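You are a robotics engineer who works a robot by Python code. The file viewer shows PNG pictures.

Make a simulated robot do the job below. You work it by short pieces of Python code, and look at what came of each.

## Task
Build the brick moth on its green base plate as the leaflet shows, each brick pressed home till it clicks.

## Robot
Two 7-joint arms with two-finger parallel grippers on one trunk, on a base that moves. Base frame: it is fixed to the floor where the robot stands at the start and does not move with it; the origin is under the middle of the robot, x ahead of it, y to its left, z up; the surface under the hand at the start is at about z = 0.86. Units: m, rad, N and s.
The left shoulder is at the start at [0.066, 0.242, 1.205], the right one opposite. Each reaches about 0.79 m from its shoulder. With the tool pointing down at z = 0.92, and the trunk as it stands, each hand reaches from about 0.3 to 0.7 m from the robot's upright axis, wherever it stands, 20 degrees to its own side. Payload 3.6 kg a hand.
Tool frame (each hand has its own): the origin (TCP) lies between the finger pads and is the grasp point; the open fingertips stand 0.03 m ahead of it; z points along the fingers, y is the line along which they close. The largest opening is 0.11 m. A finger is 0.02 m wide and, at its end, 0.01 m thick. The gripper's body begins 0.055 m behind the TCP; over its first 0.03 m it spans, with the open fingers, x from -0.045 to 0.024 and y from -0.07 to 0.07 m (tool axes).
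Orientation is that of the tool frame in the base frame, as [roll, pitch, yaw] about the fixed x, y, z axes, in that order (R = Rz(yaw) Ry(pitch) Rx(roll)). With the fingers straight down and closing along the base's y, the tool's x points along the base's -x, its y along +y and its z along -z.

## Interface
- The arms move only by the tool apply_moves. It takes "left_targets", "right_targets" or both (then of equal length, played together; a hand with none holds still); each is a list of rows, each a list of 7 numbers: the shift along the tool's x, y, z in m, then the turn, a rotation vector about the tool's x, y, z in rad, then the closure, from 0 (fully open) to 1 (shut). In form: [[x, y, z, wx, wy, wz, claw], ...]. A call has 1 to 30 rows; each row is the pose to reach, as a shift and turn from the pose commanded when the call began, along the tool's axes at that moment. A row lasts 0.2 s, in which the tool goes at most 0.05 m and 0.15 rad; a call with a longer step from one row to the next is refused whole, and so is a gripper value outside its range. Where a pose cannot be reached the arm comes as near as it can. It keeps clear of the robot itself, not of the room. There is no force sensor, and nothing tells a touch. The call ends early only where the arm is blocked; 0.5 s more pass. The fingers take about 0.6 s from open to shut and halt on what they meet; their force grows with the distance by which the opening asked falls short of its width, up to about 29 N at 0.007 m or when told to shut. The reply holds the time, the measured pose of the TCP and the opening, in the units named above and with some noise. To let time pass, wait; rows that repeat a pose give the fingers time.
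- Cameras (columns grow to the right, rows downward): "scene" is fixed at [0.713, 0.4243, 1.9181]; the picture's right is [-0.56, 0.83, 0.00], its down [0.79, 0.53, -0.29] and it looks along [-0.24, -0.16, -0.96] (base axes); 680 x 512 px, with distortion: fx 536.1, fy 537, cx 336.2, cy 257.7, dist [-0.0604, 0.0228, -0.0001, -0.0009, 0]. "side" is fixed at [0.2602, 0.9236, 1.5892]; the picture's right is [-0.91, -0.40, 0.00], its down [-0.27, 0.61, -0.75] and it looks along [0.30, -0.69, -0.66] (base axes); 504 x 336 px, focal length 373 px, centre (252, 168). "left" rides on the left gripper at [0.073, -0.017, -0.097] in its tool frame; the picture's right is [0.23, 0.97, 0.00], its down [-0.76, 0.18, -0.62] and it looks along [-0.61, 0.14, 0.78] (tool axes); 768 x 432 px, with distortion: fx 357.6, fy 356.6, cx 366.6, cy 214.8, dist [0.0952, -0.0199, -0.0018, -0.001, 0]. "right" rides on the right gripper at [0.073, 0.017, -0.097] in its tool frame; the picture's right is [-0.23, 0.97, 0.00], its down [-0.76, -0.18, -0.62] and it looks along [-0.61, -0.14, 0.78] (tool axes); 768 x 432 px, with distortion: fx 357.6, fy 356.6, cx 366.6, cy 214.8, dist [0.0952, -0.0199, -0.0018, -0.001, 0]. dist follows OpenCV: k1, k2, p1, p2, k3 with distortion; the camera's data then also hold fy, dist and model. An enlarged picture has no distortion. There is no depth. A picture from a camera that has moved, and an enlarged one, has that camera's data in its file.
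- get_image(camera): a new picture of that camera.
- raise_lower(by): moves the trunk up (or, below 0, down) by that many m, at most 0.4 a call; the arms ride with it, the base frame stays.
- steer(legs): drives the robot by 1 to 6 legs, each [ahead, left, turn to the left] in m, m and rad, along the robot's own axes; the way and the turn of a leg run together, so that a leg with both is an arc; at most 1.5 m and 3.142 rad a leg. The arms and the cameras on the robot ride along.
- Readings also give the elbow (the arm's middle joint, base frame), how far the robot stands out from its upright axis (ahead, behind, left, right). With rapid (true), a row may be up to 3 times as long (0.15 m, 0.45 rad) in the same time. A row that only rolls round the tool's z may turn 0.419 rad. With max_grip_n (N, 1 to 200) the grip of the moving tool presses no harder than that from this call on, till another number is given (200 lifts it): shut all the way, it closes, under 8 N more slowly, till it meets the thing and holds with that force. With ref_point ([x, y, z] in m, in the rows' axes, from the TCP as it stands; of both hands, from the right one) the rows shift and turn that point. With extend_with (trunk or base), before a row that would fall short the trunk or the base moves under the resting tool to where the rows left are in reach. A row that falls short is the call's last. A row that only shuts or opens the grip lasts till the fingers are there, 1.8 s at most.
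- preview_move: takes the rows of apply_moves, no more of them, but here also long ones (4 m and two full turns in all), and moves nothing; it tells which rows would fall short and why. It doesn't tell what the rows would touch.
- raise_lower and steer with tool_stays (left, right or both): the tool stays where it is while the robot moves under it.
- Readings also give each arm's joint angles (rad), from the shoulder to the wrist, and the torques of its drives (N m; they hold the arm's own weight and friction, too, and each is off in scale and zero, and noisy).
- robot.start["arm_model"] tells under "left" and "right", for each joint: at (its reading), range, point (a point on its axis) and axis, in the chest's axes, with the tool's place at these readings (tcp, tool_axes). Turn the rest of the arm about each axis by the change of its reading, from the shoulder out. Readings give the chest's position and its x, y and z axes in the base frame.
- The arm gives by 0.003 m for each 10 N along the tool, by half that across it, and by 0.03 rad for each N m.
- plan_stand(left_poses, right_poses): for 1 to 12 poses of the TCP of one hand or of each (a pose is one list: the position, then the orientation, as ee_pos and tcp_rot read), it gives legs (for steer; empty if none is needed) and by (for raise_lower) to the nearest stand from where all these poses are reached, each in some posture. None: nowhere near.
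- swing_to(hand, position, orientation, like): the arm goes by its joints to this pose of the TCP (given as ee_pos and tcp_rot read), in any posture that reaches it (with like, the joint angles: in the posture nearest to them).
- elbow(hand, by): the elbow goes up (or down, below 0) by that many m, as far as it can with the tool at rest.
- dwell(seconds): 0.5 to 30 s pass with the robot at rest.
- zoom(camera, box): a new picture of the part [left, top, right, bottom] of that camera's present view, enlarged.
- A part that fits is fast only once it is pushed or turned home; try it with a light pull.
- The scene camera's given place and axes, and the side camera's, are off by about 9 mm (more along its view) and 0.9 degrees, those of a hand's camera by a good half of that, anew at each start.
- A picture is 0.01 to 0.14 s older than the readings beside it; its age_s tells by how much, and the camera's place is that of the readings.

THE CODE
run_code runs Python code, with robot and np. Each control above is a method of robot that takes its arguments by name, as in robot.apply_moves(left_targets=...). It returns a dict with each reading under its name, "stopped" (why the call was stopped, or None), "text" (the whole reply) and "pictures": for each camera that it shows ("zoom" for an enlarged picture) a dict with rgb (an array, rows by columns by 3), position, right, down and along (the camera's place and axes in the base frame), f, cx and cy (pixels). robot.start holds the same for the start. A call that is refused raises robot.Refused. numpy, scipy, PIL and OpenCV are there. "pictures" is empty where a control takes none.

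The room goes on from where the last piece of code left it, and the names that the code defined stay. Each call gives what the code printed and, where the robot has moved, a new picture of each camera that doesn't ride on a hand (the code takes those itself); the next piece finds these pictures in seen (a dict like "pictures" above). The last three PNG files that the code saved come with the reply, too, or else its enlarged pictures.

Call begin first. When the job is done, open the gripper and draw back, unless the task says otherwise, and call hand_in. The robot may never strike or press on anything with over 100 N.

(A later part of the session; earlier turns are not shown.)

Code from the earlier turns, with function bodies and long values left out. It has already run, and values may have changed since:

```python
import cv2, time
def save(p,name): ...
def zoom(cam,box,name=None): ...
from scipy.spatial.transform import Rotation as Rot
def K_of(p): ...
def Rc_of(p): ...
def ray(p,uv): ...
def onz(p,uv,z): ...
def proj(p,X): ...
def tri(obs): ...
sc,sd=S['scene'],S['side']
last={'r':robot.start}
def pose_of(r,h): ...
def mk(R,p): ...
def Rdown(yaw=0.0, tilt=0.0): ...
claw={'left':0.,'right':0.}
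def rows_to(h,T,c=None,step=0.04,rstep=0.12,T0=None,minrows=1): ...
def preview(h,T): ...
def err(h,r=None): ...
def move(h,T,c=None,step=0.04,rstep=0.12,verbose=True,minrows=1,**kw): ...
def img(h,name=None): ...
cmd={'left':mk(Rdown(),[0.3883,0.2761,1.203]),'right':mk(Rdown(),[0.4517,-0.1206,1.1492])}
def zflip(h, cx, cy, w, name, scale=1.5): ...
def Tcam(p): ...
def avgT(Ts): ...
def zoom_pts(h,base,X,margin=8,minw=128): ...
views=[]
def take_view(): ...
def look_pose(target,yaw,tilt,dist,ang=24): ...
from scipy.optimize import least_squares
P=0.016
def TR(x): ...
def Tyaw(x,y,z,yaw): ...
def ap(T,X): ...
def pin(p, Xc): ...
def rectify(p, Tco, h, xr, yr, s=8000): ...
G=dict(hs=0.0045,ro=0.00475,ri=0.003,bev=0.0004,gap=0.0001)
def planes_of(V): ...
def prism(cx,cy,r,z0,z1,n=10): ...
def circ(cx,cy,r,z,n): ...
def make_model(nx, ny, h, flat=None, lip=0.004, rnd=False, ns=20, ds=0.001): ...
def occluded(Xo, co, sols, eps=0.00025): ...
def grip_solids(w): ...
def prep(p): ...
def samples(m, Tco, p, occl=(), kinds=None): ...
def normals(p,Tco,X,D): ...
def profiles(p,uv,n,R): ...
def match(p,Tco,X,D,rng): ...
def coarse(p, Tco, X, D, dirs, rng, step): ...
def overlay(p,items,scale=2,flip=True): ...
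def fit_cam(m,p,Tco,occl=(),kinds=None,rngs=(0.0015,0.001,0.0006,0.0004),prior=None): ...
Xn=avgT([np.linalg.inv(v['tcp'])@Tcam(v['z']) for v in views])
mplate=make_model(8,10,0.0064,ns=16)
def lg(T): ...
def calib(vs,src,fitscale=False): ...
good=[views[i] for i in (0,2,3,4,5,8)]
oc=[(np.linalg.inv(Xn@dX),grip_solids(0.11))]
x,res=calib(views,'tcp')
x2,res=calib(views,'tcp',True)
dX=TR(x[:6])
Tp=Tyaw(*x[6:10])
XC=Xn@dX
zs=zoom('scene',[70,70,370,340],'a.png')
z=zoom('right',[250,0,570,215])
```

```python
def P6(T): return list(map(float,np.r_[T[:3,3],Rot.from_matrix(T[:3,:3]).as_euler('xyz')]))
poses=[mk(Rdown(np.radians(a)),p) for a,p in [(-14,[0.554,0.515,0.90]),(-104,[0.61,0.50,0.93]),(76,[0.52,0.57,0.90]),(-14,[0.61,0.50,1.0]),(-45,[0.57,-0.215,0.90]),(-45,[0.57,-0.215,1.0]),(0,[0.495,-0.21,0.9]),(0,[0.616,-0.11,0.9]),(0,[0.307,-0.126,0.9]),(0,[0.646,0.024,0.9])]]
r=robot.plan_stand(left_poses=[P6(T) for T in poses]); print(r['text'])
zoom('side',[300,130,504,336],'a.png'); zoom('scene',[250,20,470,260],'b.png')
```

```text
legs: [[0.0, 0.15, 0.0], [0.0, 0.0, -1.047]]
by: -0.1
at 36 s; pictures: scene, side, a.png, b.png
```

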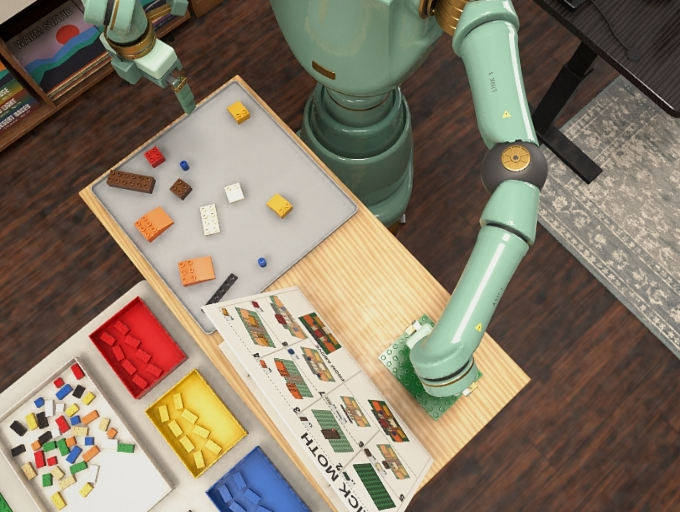

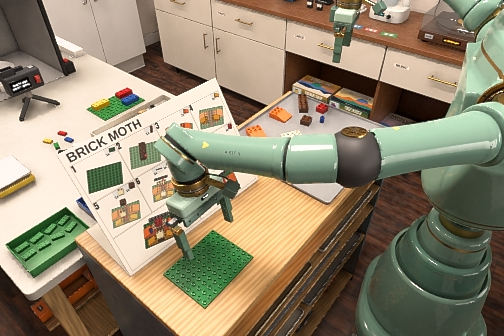

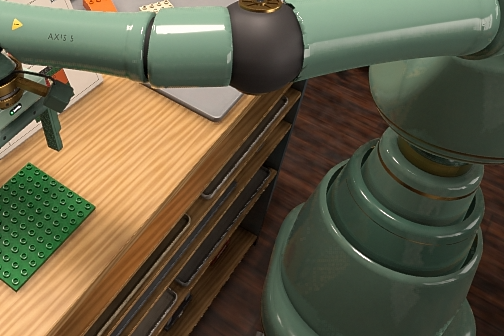

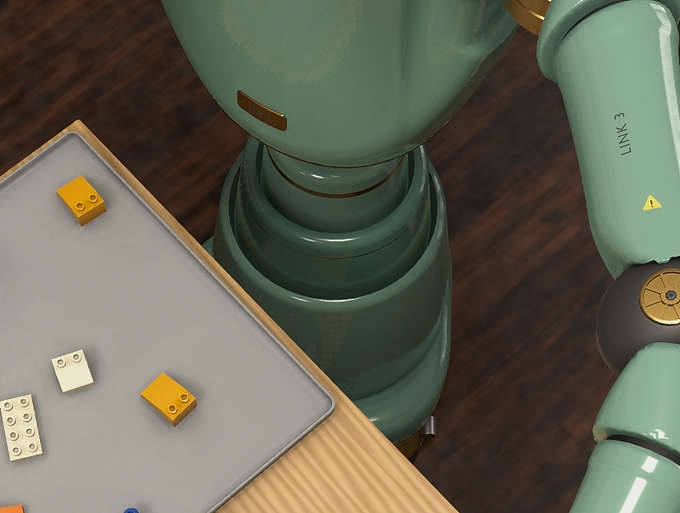

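```python
move('left',mk(Rdown(np.radians(-14)),[0.47,0.47,1.10]))
move('left',mk(Rdown(0),[0.39,0.28,1.18]))
T=mk(Rdown(np.radians(100)),[0.17,-0.40,1.12]); print(preview('right',T))
T=mk(Rdown(np.radians(60)),[0.20,-0.42,1.12]); print(preview('right',T))
```

```text
left pos [0.4687 0.47   1.1044] err mm [-1.3  0.   4.4] deg [ 0.28 -0.42 -0.01] w 0.1097 stopped: None
left pos [0.3892 0.2786 1.1834] err mm [-0.8 -1.4  3.4] deg [ 0.32 -0.   -0.15] w 0.1097 stopped: None
right hand would fall short: row 4, 5, 6, 7, 8, 9, 10, 11, 12 (row 4: joint 7 at its end (1 is at the shoulder); short by 0.015 m and 0.07 rad; the last pose is in reach with the trunk moved by -0.1 m; with extend_with the robot looks for a place from which the rows are in reach)
right hand would fall short: row 4, 5, 6, 7, 8 (row 4: joint 7 at its end (1 is at the shoulder); short by 0.033 m and 0.087 rad; another posture of the arm reaches the last pose; with extend_with the robot looks for a place from which the rows are in reach)
at 39 s; pictures: scene, side
```

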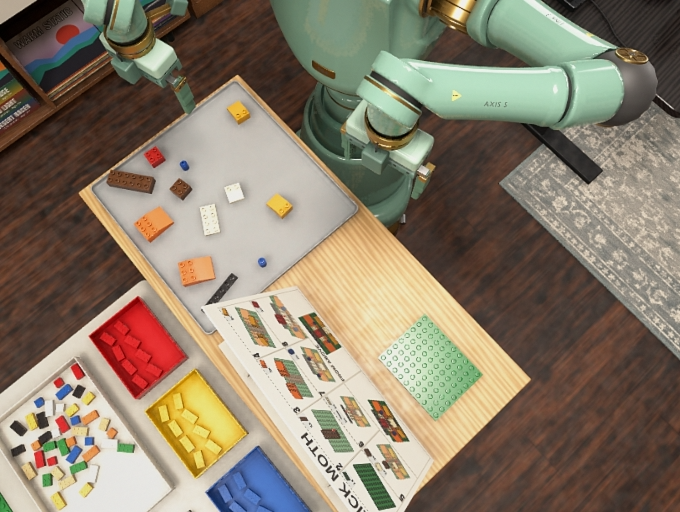

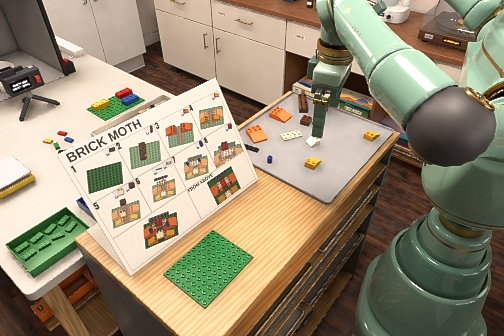

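```python
T=mk(Rdown(np.radians(-10),np.radians(-22)),[0.27,-0.40,1.12]); t=preview('right',T); print(t)
if t.startswith('every'):
    r=move('right',T); p=img('right'); save(p['rgb'][::-1,::-1],'r.png'); print(r['right_joint angles'],r['right_elbow'],r['stands out'])
```

```text
right hand would fall short: row 6, 7 (row 6: joint 3, 7 at its end (1 is at the shoulder); short by 0.013 m and 0.017 rad; another posture of the arm reaches the last pose; with extend_with the robot looks for a place from which the rows are in reach)
at 39 s; pictures: scene, side
```

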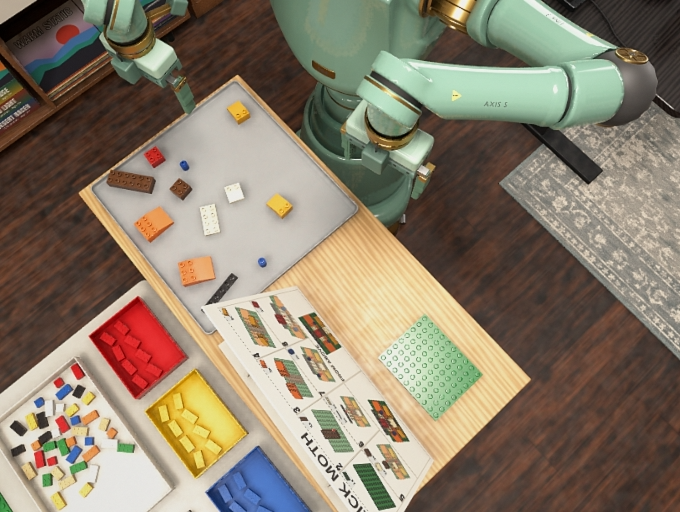

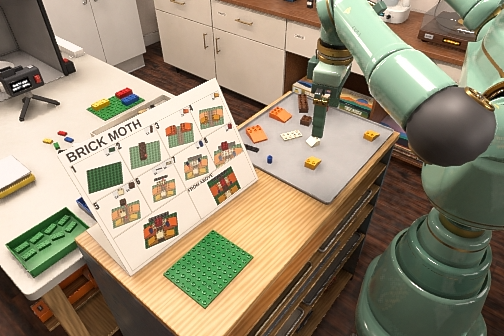

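```python
T=mk(Rdown(np.radians(-125),np.radians(-5)),[0.27,0.36,1.10]); t=preview('left',T); print(t)
if t.startswith('every'):
    r=move('left',T); p=img('left'); save(p['rgb'][::-1,::-1],'l.png'); print(r['left_joint angles'],r['left_elbow'],r['stands out'])
```

```text
left hand would fall short: row 15 (row 15: joint 4 at its end (1 is at the shoulder); short by 0.005 m and 0.052 rad; the last pose is in reach with the trunk moved by -0.05 m; with extend_with the robot looks for a place from which the rows are in reach)
at 39 s; pictures: scene, side
```

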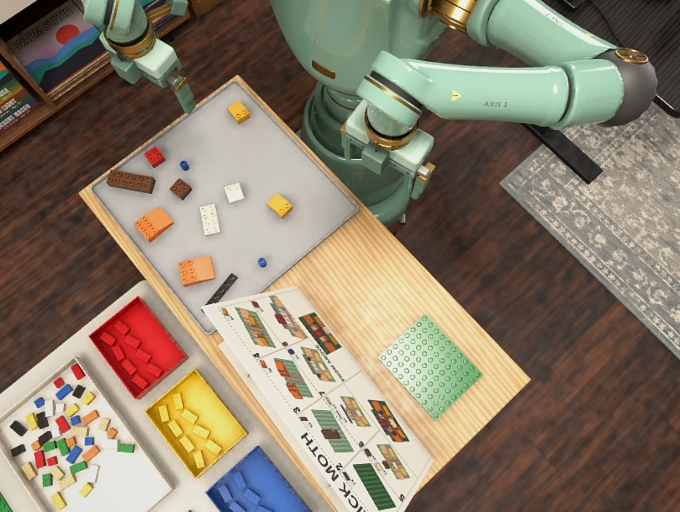

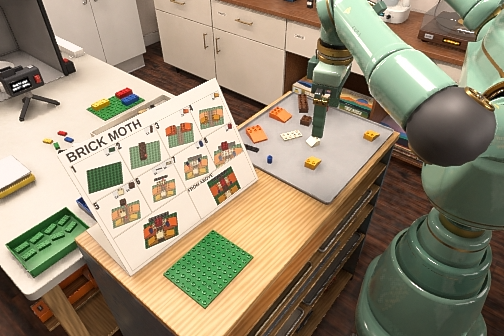

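```python
T=mk(Rdown(np.radians(-120),np.radians(0)),[0.29,0.48,1.10]); t=preview('left',T); print(t)
if t.startswith('every'):
    r=move('left',T); p=img('left'); save(p['rgb'][::-1,::-1],'l.png'); print(r['left_joint angles'],r['left_elbow'],r['stands out'])
```

```text
every row is in reach
left pos [0.2899 0.4808 1.1014] err mm [-0.1  0.8  1.4] deg [-0.22 -0.04 -0.18] w 0.1097 stopped: None
[2.26, 1.803, -1.735, 2.149, 2.716, -2.56, -0.686] [0.0295, 0.5513, 1.1789] [0.509, 0.27, 0.614, 0.444]
at 43 s; pictures: scene, side, l.png
```

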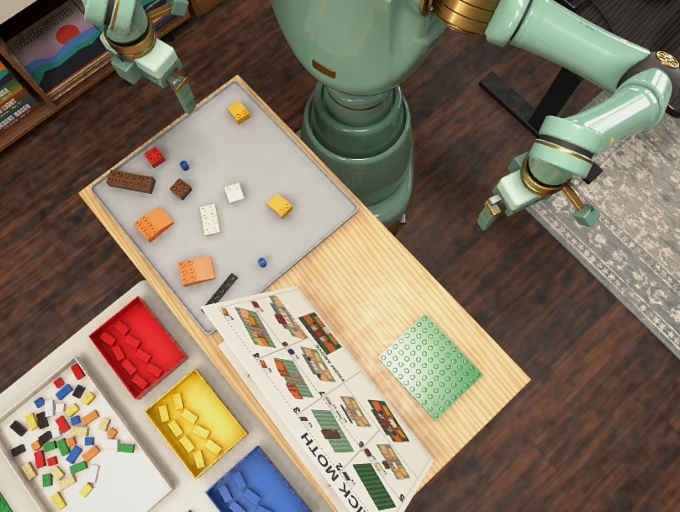

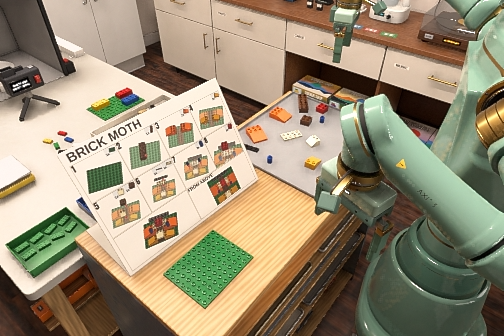

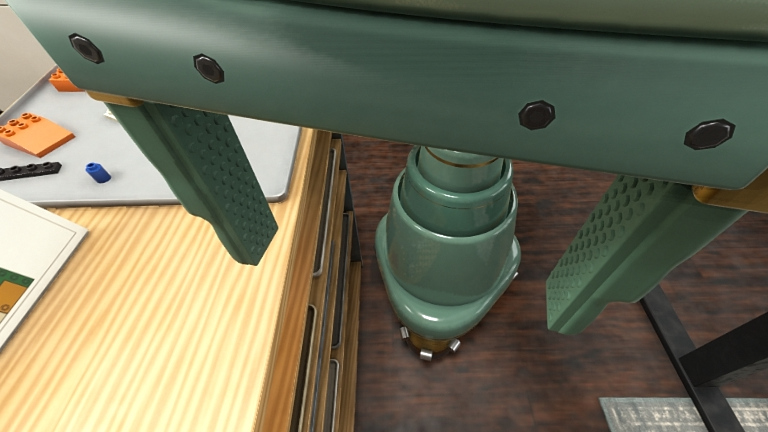

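```python
r=move('left',mk(Rdown(np.radians(0)),[0.36,0.36,1.13]))
r=robot.steer(legs=[[-0.015,0.04,0.0],[0,0,-0.70]]); last['r']=r; print(r['text'])
```

```text
left pos [0.3597 0.359  1.1313] err mm [-0.3 -1.   1.3] deg [0.09 0.17 0.32] w 0.1097 stopped: None
t: 49.7
left_ee_pos: [0.4931, 0.0756, 1.1319]
left_tcp_rot: [3.141, -0.002, 2.424]
left_gripper_width: 0.1097
left_joint angles: [2.033, 1.37, -1.517, 2.149, 2.717, -2.351, 1.695]
left_joint torques: [6.55, -3.32, 3.56, -0.43, -0.08, 0.11, -0.08]
left_elbow: [0.4548, 0.3493, 1.2358]
right_ee_pos: [0.2449, -0.3469, 1.148]
right_tcp_rot: [-3.141, -0.001, 2.425]
right_gripper_width: 0.11
right_joint angles: [2.147, 0.55, -1.716, 1.773, -1.808, 1.936, -2.569]
right_joint torques: [14.24, -0.73, 6.47, -2.1, 0.07, 0.17, 0.04]
right_elbow: [-0.0239, -0.4561, 1.3199]
trunk travel left (down, up): [-0.321, 0.442]
robot x, y, heading: [-0.011, 0.0404, -0.718]
stands out: [0.509, 0.309, 0.608, 0.444]
chest position: [0.0204, 0.0096, 1.208]
chest axes: [[0.7466, -0.6525, -0.13], [0.658, 0.753, -0.0004], [0.0981, -0.0852, 0.9915]]
at 50 s; pictures: scene, side
```

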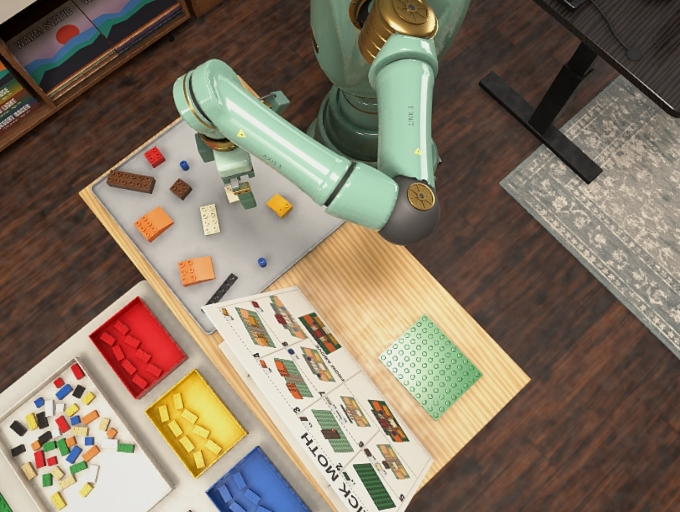

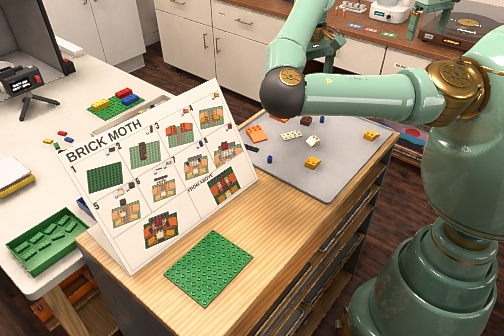

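```python
Bo=Tyaw(-0.0019,0.0032,0,-0.002); Bn=Tyaw(-0.011,0.0404,0,-0.718)
for h in cmd: cmd[h]=Bn@np.linalg.inv(Bo)@cmd[h]; print(h,err(h))
HB=0.0192; HP=0.0064
def build_models():
    global M
    M=dict(brown6=make_model(6,2,HB),red=make_model(2,2,HB),brown2=make_model(2,2,HB),white_s=make_model(2,2,HB,flat=1),white_p=make_model(2,4,HP),
       or1=make_model(4,3,HB,flat=2),or2=make_model(4,3,HB,flat=2),y1=make_model(3,2,HB,flat=1),y2=make_model(3,2,HB,flat=1),black=make_model(1,6,HP),blue1=make_model(1,1,HB,rnd=True),blue2=make_model(1,1,HB,rnd=True))
build_models()
ZT=0.862
def from_studs(name,p,pairs,z0=ZT,off=(0,0)):
    m=M[name]; W=onz(p,[u for u,_ in pairs],z0+m['h']+G['hs'])[:,:2]+off; O=np.array([o for _,o in pairs])*P
    if len(O)==1: return Tyaw(*W[0],z0,0)
    a=W-W.mean(0);b=O-O.mean(0); th=np.arctan2((b[:,0]*a[:,1]-b[:,1]*a[:,0]).sum(),(a*b).sum())
    c=W.mean(0)-Rot.from_euler('z',th).as_matrix()[:2,:2]@O.mean(0); return Tyaw(*c,z0,th)
off=(0.017,-0.007)
B={}
for n,pairs in dict(y1=[((377,89),(1,-.5)),((388,83),(1,.5))],y2=[((459,270),(1,-.5)),((470,261),(1,.5))],
  red=[((220,156),(-.5,-.5)),((215,173),(.5,.5)),((208,164),(.5,-.5)),((227,166),(-.5,.5))],
  brown6=[((137,197),(2.5,-.5)),((204,208),(-2.5,-.5)),((133,210),(2.5,.5)),((200,221),(-2.5,.5))],
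  brown2=[((268,214),(-.5,-.5)),((266,234),(.5,.5)),((257,224),(.5,-.5)),((277,224),(-.5,.5))],
  white_s=[((361,226),(.5,.5)),((374,223),(.5,-.5))],
  white_p=[((314,266),(.5,-1.5)),((328,263),(-.5,-1.5)),((319,307),(.5,1.5)),((334,305),(-.5,1.5))],
  or1=[((190,294),(1.5,-1)),((208,315),(1.5,1)),((202,286),(.5,-1)),((219,306),(.5,1))],
  or2=[((272,370),(1.5,-1)),((277,398),(1.5,1)),((287,367),(.5,-1)),((292,395),(.5,1))],
  black=[((367,395),(0,2.5)),((322,444),(0,-2.5))],blue1=[((275,179),(0,0))],blue2=[((423,362),(0,0))]).items():
    B[n]=from_studs(n,zs,pairs,off=off)
def yaw_of(T): return np.degrees(np.arctan2(T[1,0],T[0,0]))
for n in B: print(n,B[n][:3,3],round(yaw_of(B[n]),1))
def state(h='left',p=None):
    # averaged TCP pose
    p=img(h) if p is None else p
    return avgT([pose_of(last['r'],h),Tcam(p)@np.linalg.inv(Xn)]),p
def draw_all(p,C,names,scale=2,extra=()):
    items=[]
    for n in names:
        Tco=np.linalg.inv(C)@B[n]
        if Tco[2,3]<0.03 or abs(Tco[0,3]/Tco[2,3])>1.4 or abs(Tco[1,3]/Tco[2,3])>0.9: continue
        X,D,kd=samples(M[n],Tco,p,kinds=[0,1,4]); items.append((Tco,X[::2],(255,0,255)))
    return overlay(p,items+list(extra),scale)
T=mk(Rdown(np.radians(-30)),[0.48,-0.08,1.03]); print(preview('left',T)); r=move('left',T)
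Tt,p=state(); save(draw_all(p,Tt@XC,B),'a.png')
```

```text
left (array([-3.1244,  3.5579,  1.9   ]), array([ 0.1009,  0.0641, -0.0913]))
right (array([-5.0539,  3.8298, -1.2   ]), array([ 0.012 ,  0.0655, -0.0339]))
y1 [ 0.3021 -0.1326  0.862 ] 66.5
y2 [0.4356 0.0778 0.862 ] 75.9
red [ 0.4957 -0.2131  0.862 ] -19.2
brown6 [ 0.5693 -0.2237  0.862 ] -66.2
brown2 [ 0.522  -0.1198  0.862 ] -11.4
white_s [ 0.4651 -0.0198  0.862 ] -131.9
white_p [ 0.5424 -0.0274  0.862 ] -45.3
or1 [ 0.6157 -0.1154  0.862 ] -14.3
or2 [0.6457 0.0201 0.862 ] -42.4
black [0.6515 0.0854 0.862 ] 84.1
blue1 [ 0.4732 -0.1473  0.862 ] 0.0
blue2 [0.5553 0.1209 0.862 ] 0.0
every row is in reach
left pos [ 0.4771 -0.0764  1.0316] err mm [-2.9  3.6  1.6] deg [ 0.42  0.09 -0.12] w 0.1097 stopped: None
at 51 s; pictures: scene, side, a.png
```

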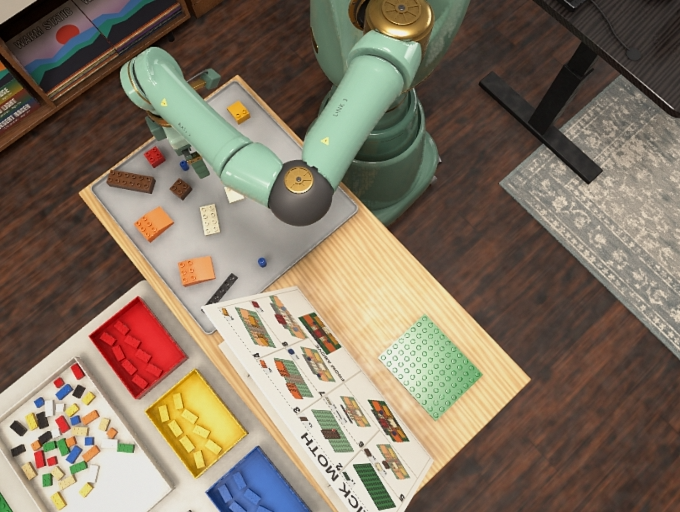

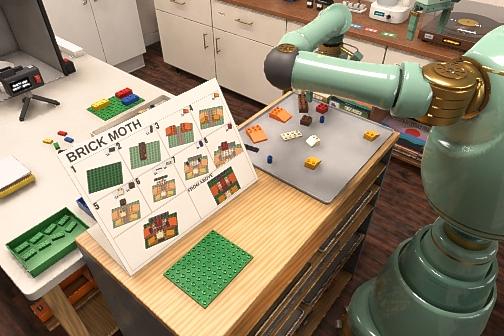

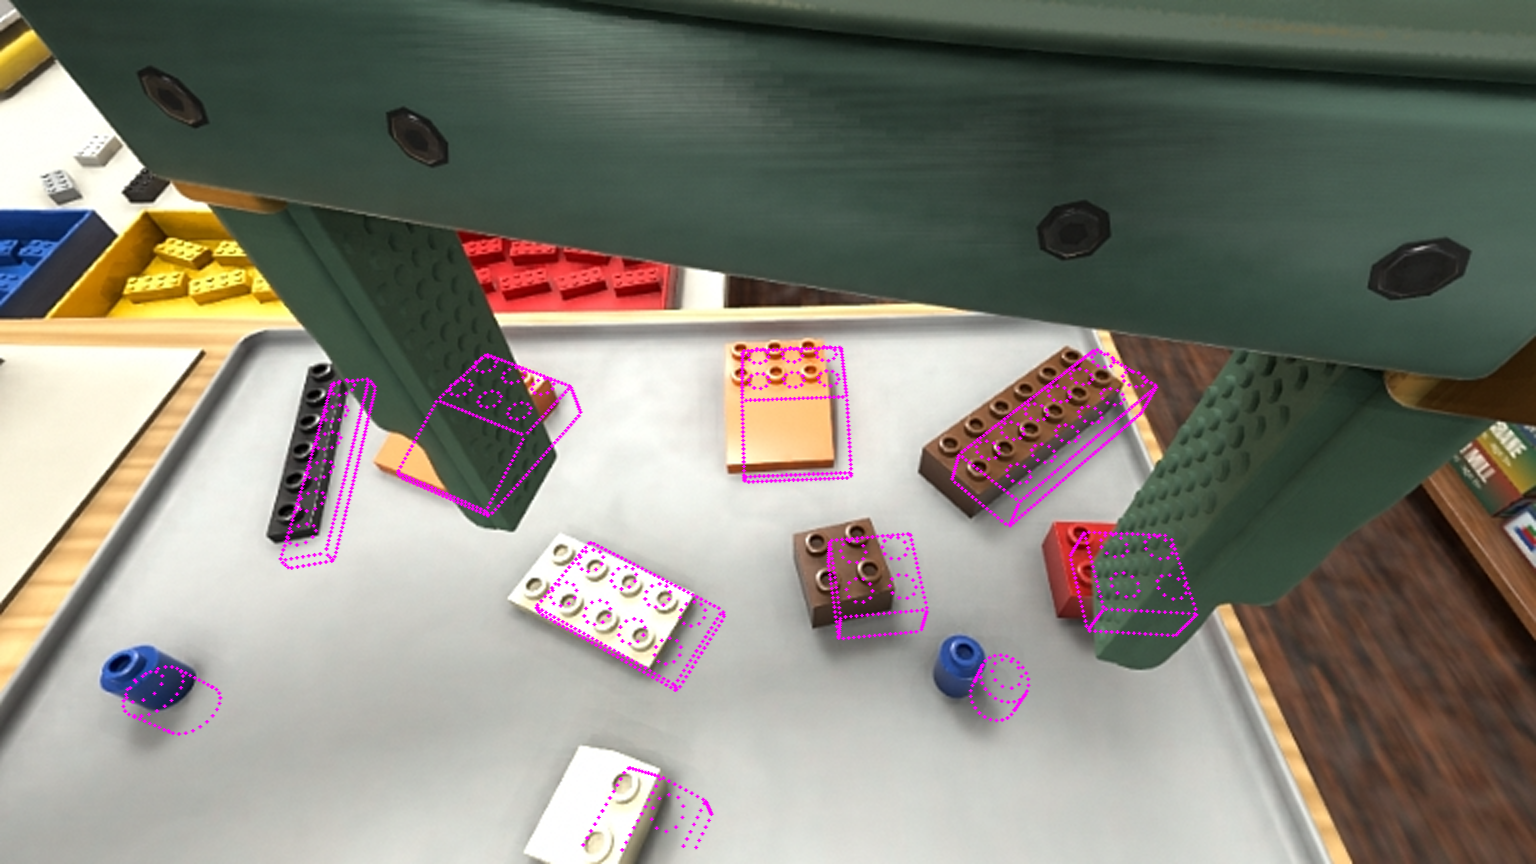

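```python
cmd['left'][:3,3]+=[-0.003,0.0036,0]; cmd['right'][:3,3]+=[-0.004,0.0038,0]
def gocc(w=None):
    w=last['r']['left_gripper_width'] if w is None else w
    return [(np.linalg.inv(XC),grip_solids(w))]
def fit_world(m,T,obs,free=(0,1,2,5),rngs=(0.002,0.0015,0.001,0.0006,0.0004),kinds=None):
    # obs: list of (picture, camera pose, occluders)
    free=list(free)
    for rg in rngs:
        ms=[]
        for p,C,oc in obs:
            Ci=np.linalg.inv(C); X,D,kd=samples(m,Ci@T,p,oc,kinds)
            if len(X)>5: ms.append((p,Ci,X,kd)+match(p,Ci@T,X,D,rg))
        def full(x):
            y=np.zeros(6);y[free]=x;return T@TR(y)
        def raw(W): return [((pin(p,ap(Ci@W,X))-q)*n).sum(1)/ppm*1000 for p,Ci,X,kd,q,n,w,ppm in ms]
        def f(x): return np.concatenate([k[6]*r/np.sqrt(1+np.abs(r)/0.15) for k,r in zip(ms,raw(full(x)))]+[x*1e-1])
        s=least_squares(f,np.zeros(len(free)),x_scale=np.array([1e-3]*3+[1e-2]*3)[free]); T=full(s.x)
    r=np.concatenate(raw(T)); w=np.concatenate([k[6] for k in ms])
    return T,dict(inl=float(np.mean((np.abs(r)<0.2)*(w>0.3))),n=len(r),ms=ms)
def coarse_world(m,T,p,C,oc,rng,step,yaws=(0,)):
    best=None
    for a in yaws:
        T1=T@Tyaw(0,0,0,np.radians(a)); Tco=np.linalg.inv(C)@T1; X,D,kd=samples(m,Tco,p,oc)
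        sh,s=coarse(p,Tco,X,D,[(1,0,0),(0,1,0)],rng,step)
        if best is None or s>best[0]: best=(s,T1@mk(np.eye(3),sh))
    return best[1]
OBS={n:[] for n in B}
def locate(n,Tt,base,rng=0.004,free=(0,1,5),yaws=(-3,0,3),store=True):
    C=Tt@XC; m=M[n]; bb=dict(base); bb['position']=C[:3,3]; bb['right'],bb['down'],bb['along']=C[:3,:3].T
    z=zoom_pts('left',bb,ap(B[n],m['box']),margin=8+rng*1200); oc=gocc()
    if m['rnd']: yaws=(0,); free=[k for k in free if k!=5]
    T=coarse_world(m,B[n],z,C,oc,rng,max(0.0003,rng/12),yaws)
    T,o=fit_world(m,T,[(z,C,oc)],free); d=lg(np.linalg.inv(B[n])@T); B[n]=T
    if store: OBS[n].append((z,C,oc))
    print(n,T[:3,3],round(yaw_of(T),2),'inl',round(o['inl'],2),o['n'],'moved',d.round(1))
    return overlay(z,[(np.linalg.inv(C)@T,o['ms'][0][2],(255,0,255))],scale=1)
def sheet(ims,name,cols=2):
    ims=[cv2.resize(i,(ims[0].shape[1],ims[0].shape[0])) for i in ims]
    while len(ims)%cols: ims.append(ims[0]*0)
    save(np.vstack([np.hstack(ims[i:i+cols]) for i in range(0,len(ims),cols)]),name)
for n in B: B[n][:2,3]+=[0.008,0.011]
ims=[locate(n,Tt,p,0.008) for n in('brown6','or1','brown2','white_p','blue1','black')]
sheet(ims,'a.png')
```

```text
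brown6 [ 0.5767 -0.2108  0.862 ] -67.62 inl 0.78 864 moved [-2.   0.2  0.   0.   0.  -1.5]
or1 [ 0.6234 -0.1089  0.862 ] -13.55 inl 0.67 631 moved [ 0.9 -4.5  0.   0.   0.   0.8]
brown2 [ 0.5314 -0.1092  0.862 ] -3.0 inl 0.92 456 moved [ 1.5 -0.1  0.   0.   0.   8.4]
white_p [ 0.5512 -0.0176  0.862 ] -42.44 inl 0.85 725 moved [ 1.5 -0.3  0.   0.   0.   2.8]
blue1 [ 0.4842 -0.137   0.862 ] 0.0 inl 0.87 161 moved [ 3.  -0.7  0.   0.   0.   0. ]
black [0.6662 0.0947 0.862 ] 86.68 inl 0.66 479 moved [-1.1 -6.9  0.   0.   0.   2.6]
at 51 s; pictures: a.png
```

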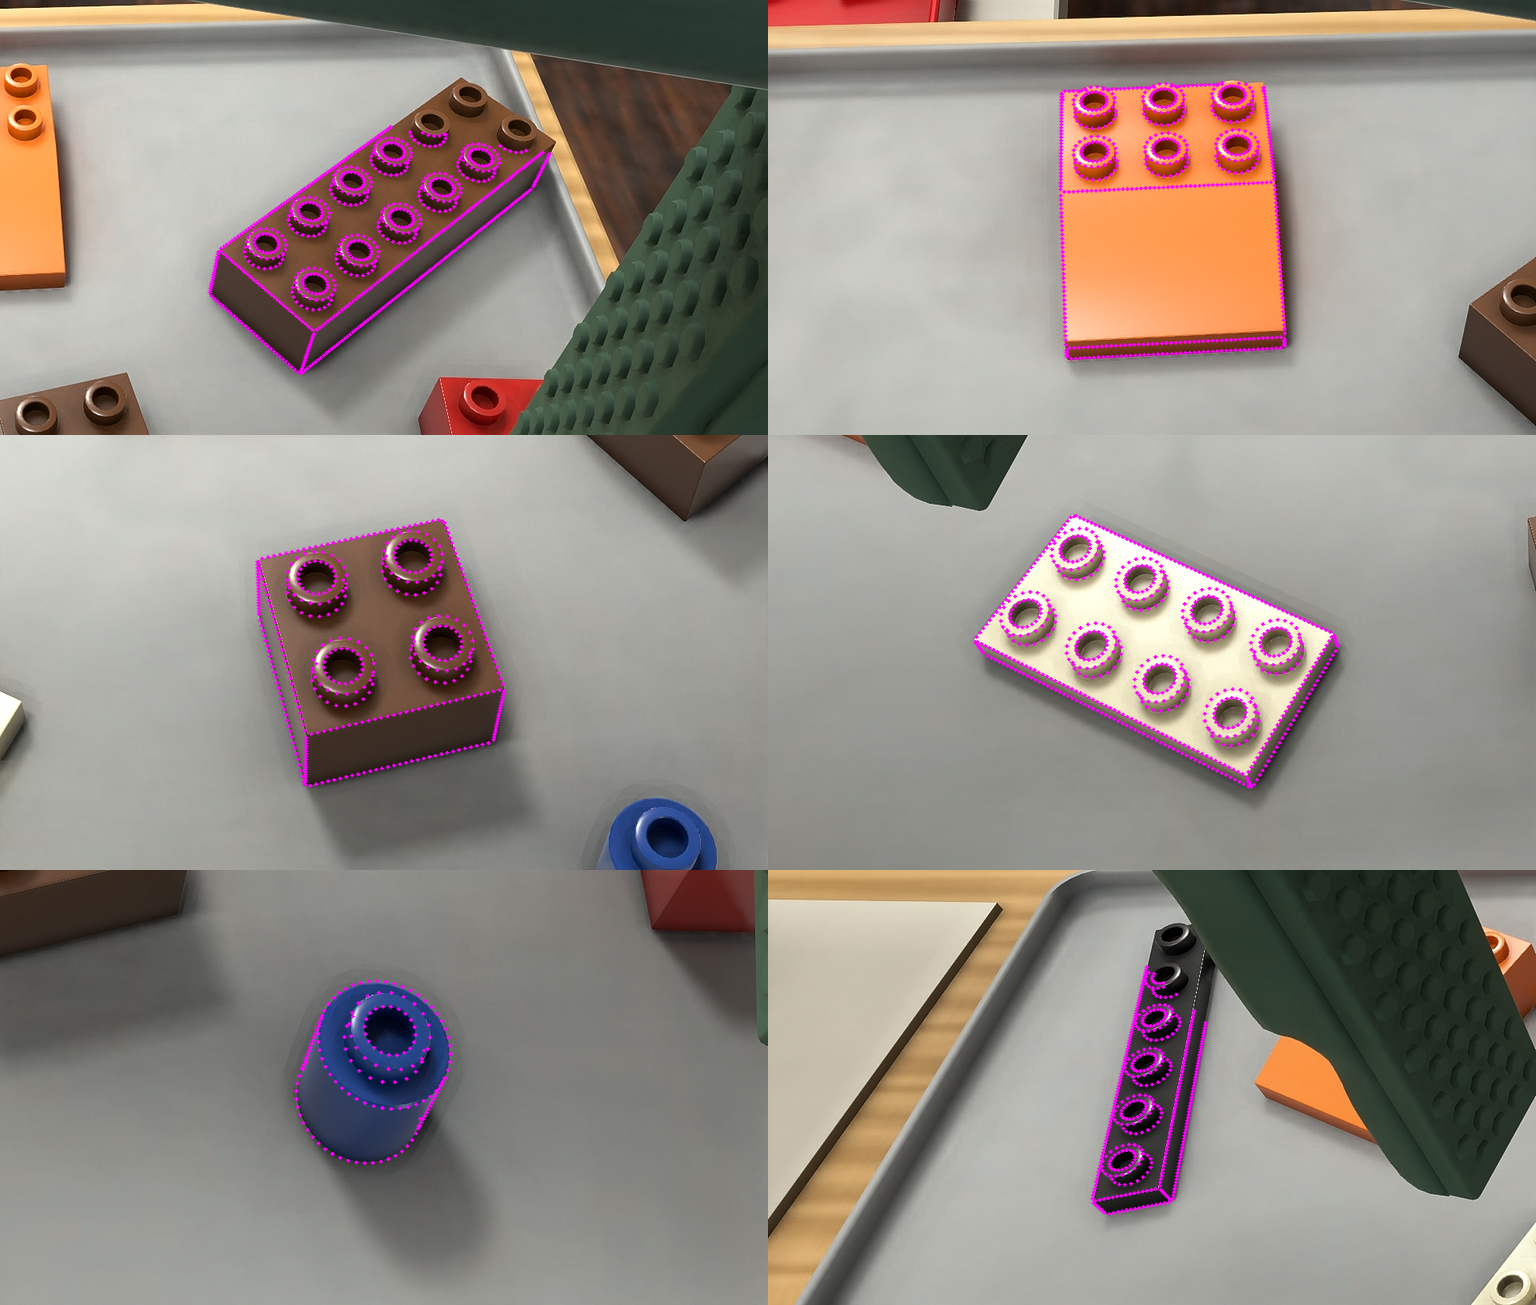

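```python
def grip_solids(w):
    S=[]
    for s in(-1,1):
        V=[(x,s*(w/2+y),z) for x in(-0.0112,0.0112) for y,z in((-0.0005,0.031),(0.011,0.031),(0.022,-0.01),(0.03,-0.06),(-0.0005,-0.06))]
        S.append(planes_of(np.array(V)))
    S.append(planes_of(np.array([(x,y,z) for x in(-0.045,0.024) for y in(-0.1,0.1) for z in(-0.085,-0.058)])))
    return S
_mm=make_model
def build_models():
    global M
    L=0.0064
    M=dict(brown6=make_model(6,2,HB),red=make_model(2,2,HB),brown2=make_model(2,2,HB),white_s=make_model(2,2,HB,flat=1,lip=L),white_p=make_model(2,4,HP),
       or1=make_model(4,3,HB,flat=2,lip=L),or2=make_model(4,3,HB,flat=2,lip=L),y1=make_model(3,2,HB,flat=1,lip=L),y2=make_model(3,2,HB,flat=1,lip=L),black=make_model(1,6,HP),blue1=make_model(1,1,HB,rnd=True),blue2=make_model(1,1,HB,rnd=True))
build_models()
def go(h,T,**kw):
    t=preview(h,T)
    if not t.startswith('every'): raise RuntimeError(t)
    r=move(h,T,**kw)
    if r['stopped']: raise RuntimeError('stopped '+str(r['stopped']))
    return r
ims=[];bases=[]
go('left',mk(Rdown(np.radians(-75)),[0.51,-0.13,1.0])); Tt,p=state(); bases.append((Tt,p))
ims+=[locate(n,Tt,p,0.006) for n in('brown6','red')]; locate('blue1',Tt,p)
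go('left',mk(Rdown(np.radians(-10)),[0.56,0.07,1.02])); Tt,p=state(); bases.append((Tt,p))
B['or2'][:2,3]+=[0.005,-0.002]
ims+=[locate(n,Tt,p,0.008) for n in('or2','black','blue2')]; locate('white_p',Tt,p)
go('left',mk(Rdown(np.radians(-20)),[0.39,0.04,1.01])); Tt,p=state(); bases.append((Tt,p))
ims+=[locate(n,Tt,p,0.008) for n in('y2','white_s')]
go('left',mk(Rdown(np.radians(-70)),[0.31,-0.07,1.01])); Tt,p=state(); bases.append((Tt,p))
ims+=[locate(n,Tt,p,0.008) for n in('y1',)]
sheet(ims,'a.png'); sheet([b[1]['rgb'][::-1,::-1] for b in bases],'b.png')
```

```text
left pos [ 0.5108 -0.1296  1.001 ] err mm [0.8 0.4 1. ] deg [ 0.15  0.31 -0.03] w 0.1097 stopped: None
brown6 [ 0.5764 -0.2109  0.862 ] -67.59 inl 0.63 1073 moved [ 0.  -0.3  0.   0.   0.   0. ]
red [ 0.5033 -0.2047  0.862 ] -18.64 inl 0.92 456 moved [ 0.5 -2.5  0.   0.   0.   0.5]
blue1 [ 0.4837 -0.137   0.862 ] 0.0 inl 0.97 161 moved [-0.5 -0.   0.   0.   0.   0. ]
left pos [0.5585 0.0689 1.0224] err mm [-1.5 -1.1  2.4] deg [ 0.18  0.14 -0.12] w 0.1097 stopped: None
or2 [0.6536 0.0264 0.862 ] -40.75 inl 0.82 730 moved [-2.  -5.4  0.   0.   0.   1.7]
black [0.6654 0.092  0.862 ] 86.87 inl 0.6 666 moved [-2.7  0.6  0.   0.   0.   0.2]
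blue2 [0.5658 0.1276 0.862 ] 0.0 inl 0.91 161 moved [ 2.5 -4.4  0.   0.   0.   0. ]
white_p [ 0.5505 -0.0202  0.862 ] -42.51 inl 0.81 607 moved [ 1.2 -2.3  0.   0.   0.  -0.1]
left pos [0.3931 0.0405 1.0119] err mm [3.1 0.5 1.9] deg [ 0.42  0.21 -0.03] w 0.1097 stopped: None
y2 [0.4474 0.0852 0.862 ] 80.0 inl 0.88 407 moved [-2.5 -4.5  0.   0.   0.   4.1]
white_s [ 0.4775 -0.0096  0.862 ] -126.82 inl 0.88 375 moved [-2.3  3.8  0.   0.   0.   5.1]
left pos [ 0.3137 -0.0712  1.013 ] err mm [ 3.7 -1.2  3. ] deg [0.23 0.36 0.07] w 0.1097 stopped: None
y1 [ 0.3147 -0.121   0.862 ] 69.24 inl 0.82 420 moved [ 2.4 -4.   0.   0.   0.   2.7]
at 59 s; pictures: scene, side, a.png, b.png
```

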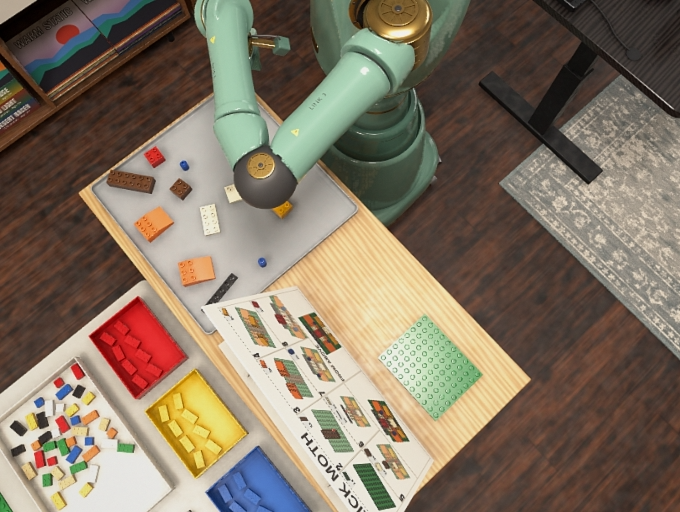

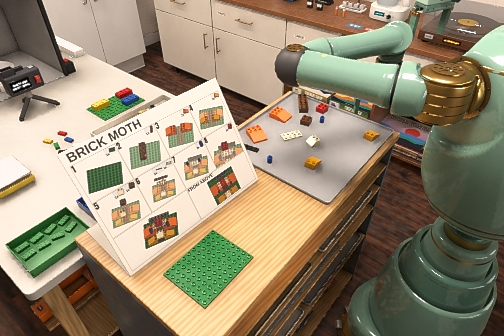

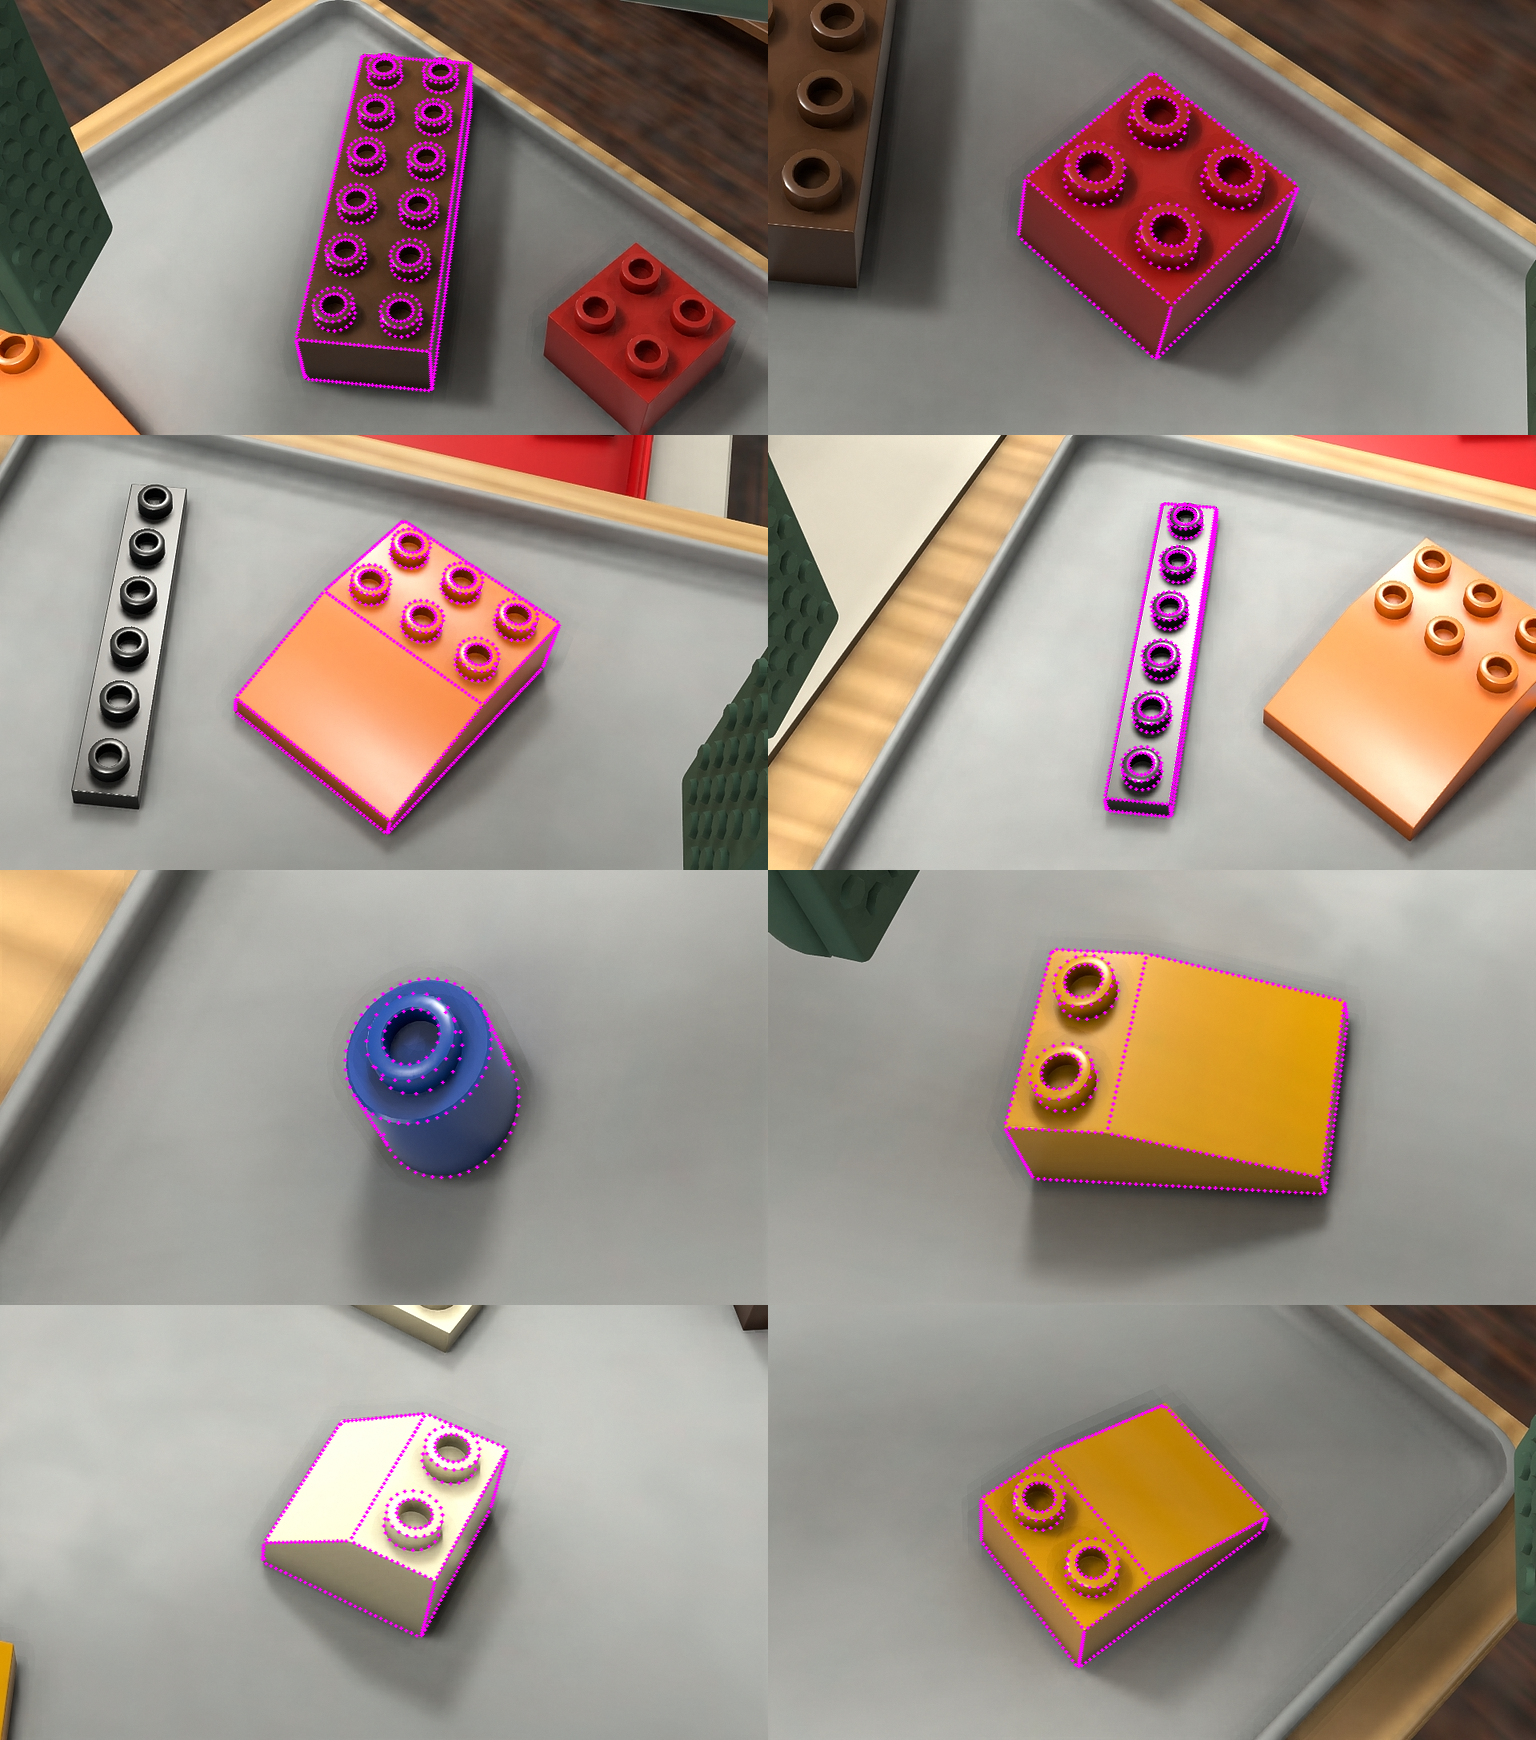

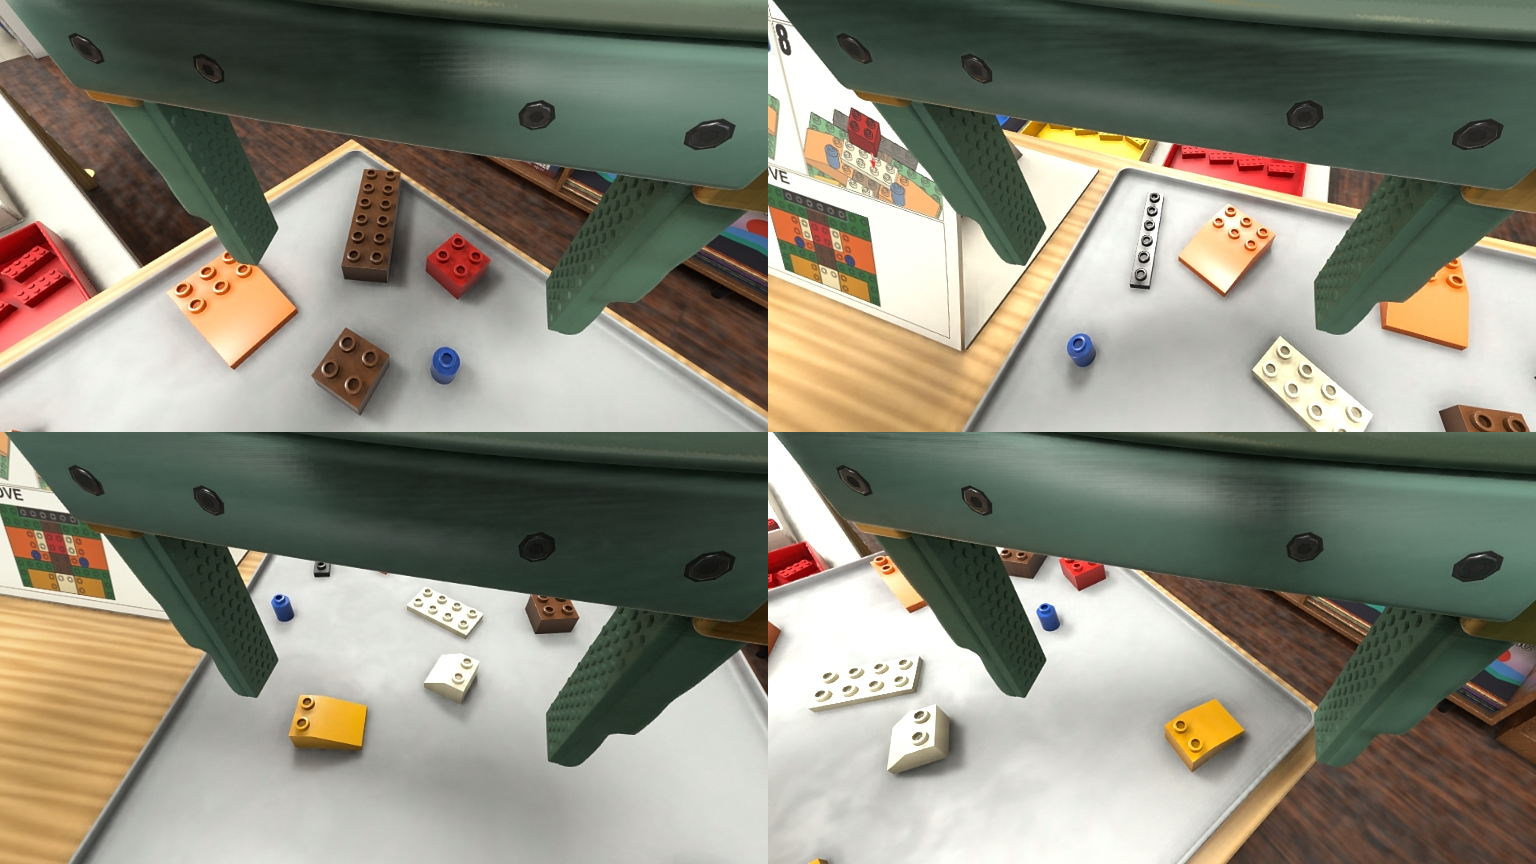

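```python
for n in B:
    out=[]
    for ob in OBS[n]:
        Tco,o=fit_cam(M[n],ob[0],np.linalg.inv(ob[1])@B[n] if ob is OBS[n][-1] else np.linalg.inv(ob[1])@coarse_world(M[n],B[n],*ob,0.004,0.0003),ob[2],prior=np.array([0,0,0,300,300,1.]),rngs=(0.001,0.001,0.0006,0.0004,0.0004))
        W=ob[1]@Tco; out.append(W[:3,3])
    print(n,*out)
go('left',mk(Rdown(np.radians(-50)),[0.42,-0.03,1.03]))
def grip(h,c,n=1,**kw):
    r=robot.apply_moves(**{h+'_targets':[[0,0,0,0,0,0,float(c)]]*n},**kw); last['r']=r; claw[h]=float(c); print('width',r[h+'_gripper_width'],r['stopped']); return r
def wc(w): return float(np.clip(1-w/0.11,0,1))
ims=[]
for w in (0.0,0.032):
    grip('left',wc(w),2); z=zoom('left',[280,100,470,207])
    ww=last['r']['left_gripper_width']
    pts=np.array([(x,s*(ww/2+y),zz) for s in(-1,1) for x in(-0.01,0,0.01) for y in(0,0.01) for zz in(0.03,)]+[(0.01,s*ww/2,zz) for s in(-1,1) for zz in np.arange(0,0.03,0.005)])
    ims.append(overlay(z,[(np.linalg.inv(XC),pts,(255,0,0))],scale=2))
save(ims[0],'a.png'); save(ims[1],'b.png')
```

```text
y1 [ 0.3145 -0.1207  0.8629]
y2 [0.4474 0.0852 0.8621]
red [ 0.5034 -0.2048  0.8617]
brown6 [ 0.5762 -0.2104  0.8628] [ 0.5758 -0.21    0.8636]
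brown2 [ 0.5315 -0.1092  0.8618]
white_s [ 0.4769 -0.0093  0.8629]
white_p [ 0.5508 -0.0177  0.8626] [ 0.5503 -0.0199  0.8628]
or1 [ 0.6225 -0.1087  0.8631]
or2 [0.6532 0.0265 0.8625]
black [0.6663 0.0947 0.8619] [0.6646 0.0918 0.8634]
blue1 [ 0.485  -0.1379  0.8591] [ 0.4837 -0.1375  0.8602]
blue2 [0.5666 0.1282 0.8595]
left pos [ 0.4244 -0.0313  1.0329] err mm [ 4.4 -1.3  2.9] deg [0.57 0.21 0.17] w 0.1097 stopped: None
width 0.0001 None
width 0.0318 None
at 63 s; pictures: scene, side, a.png, b.png
```

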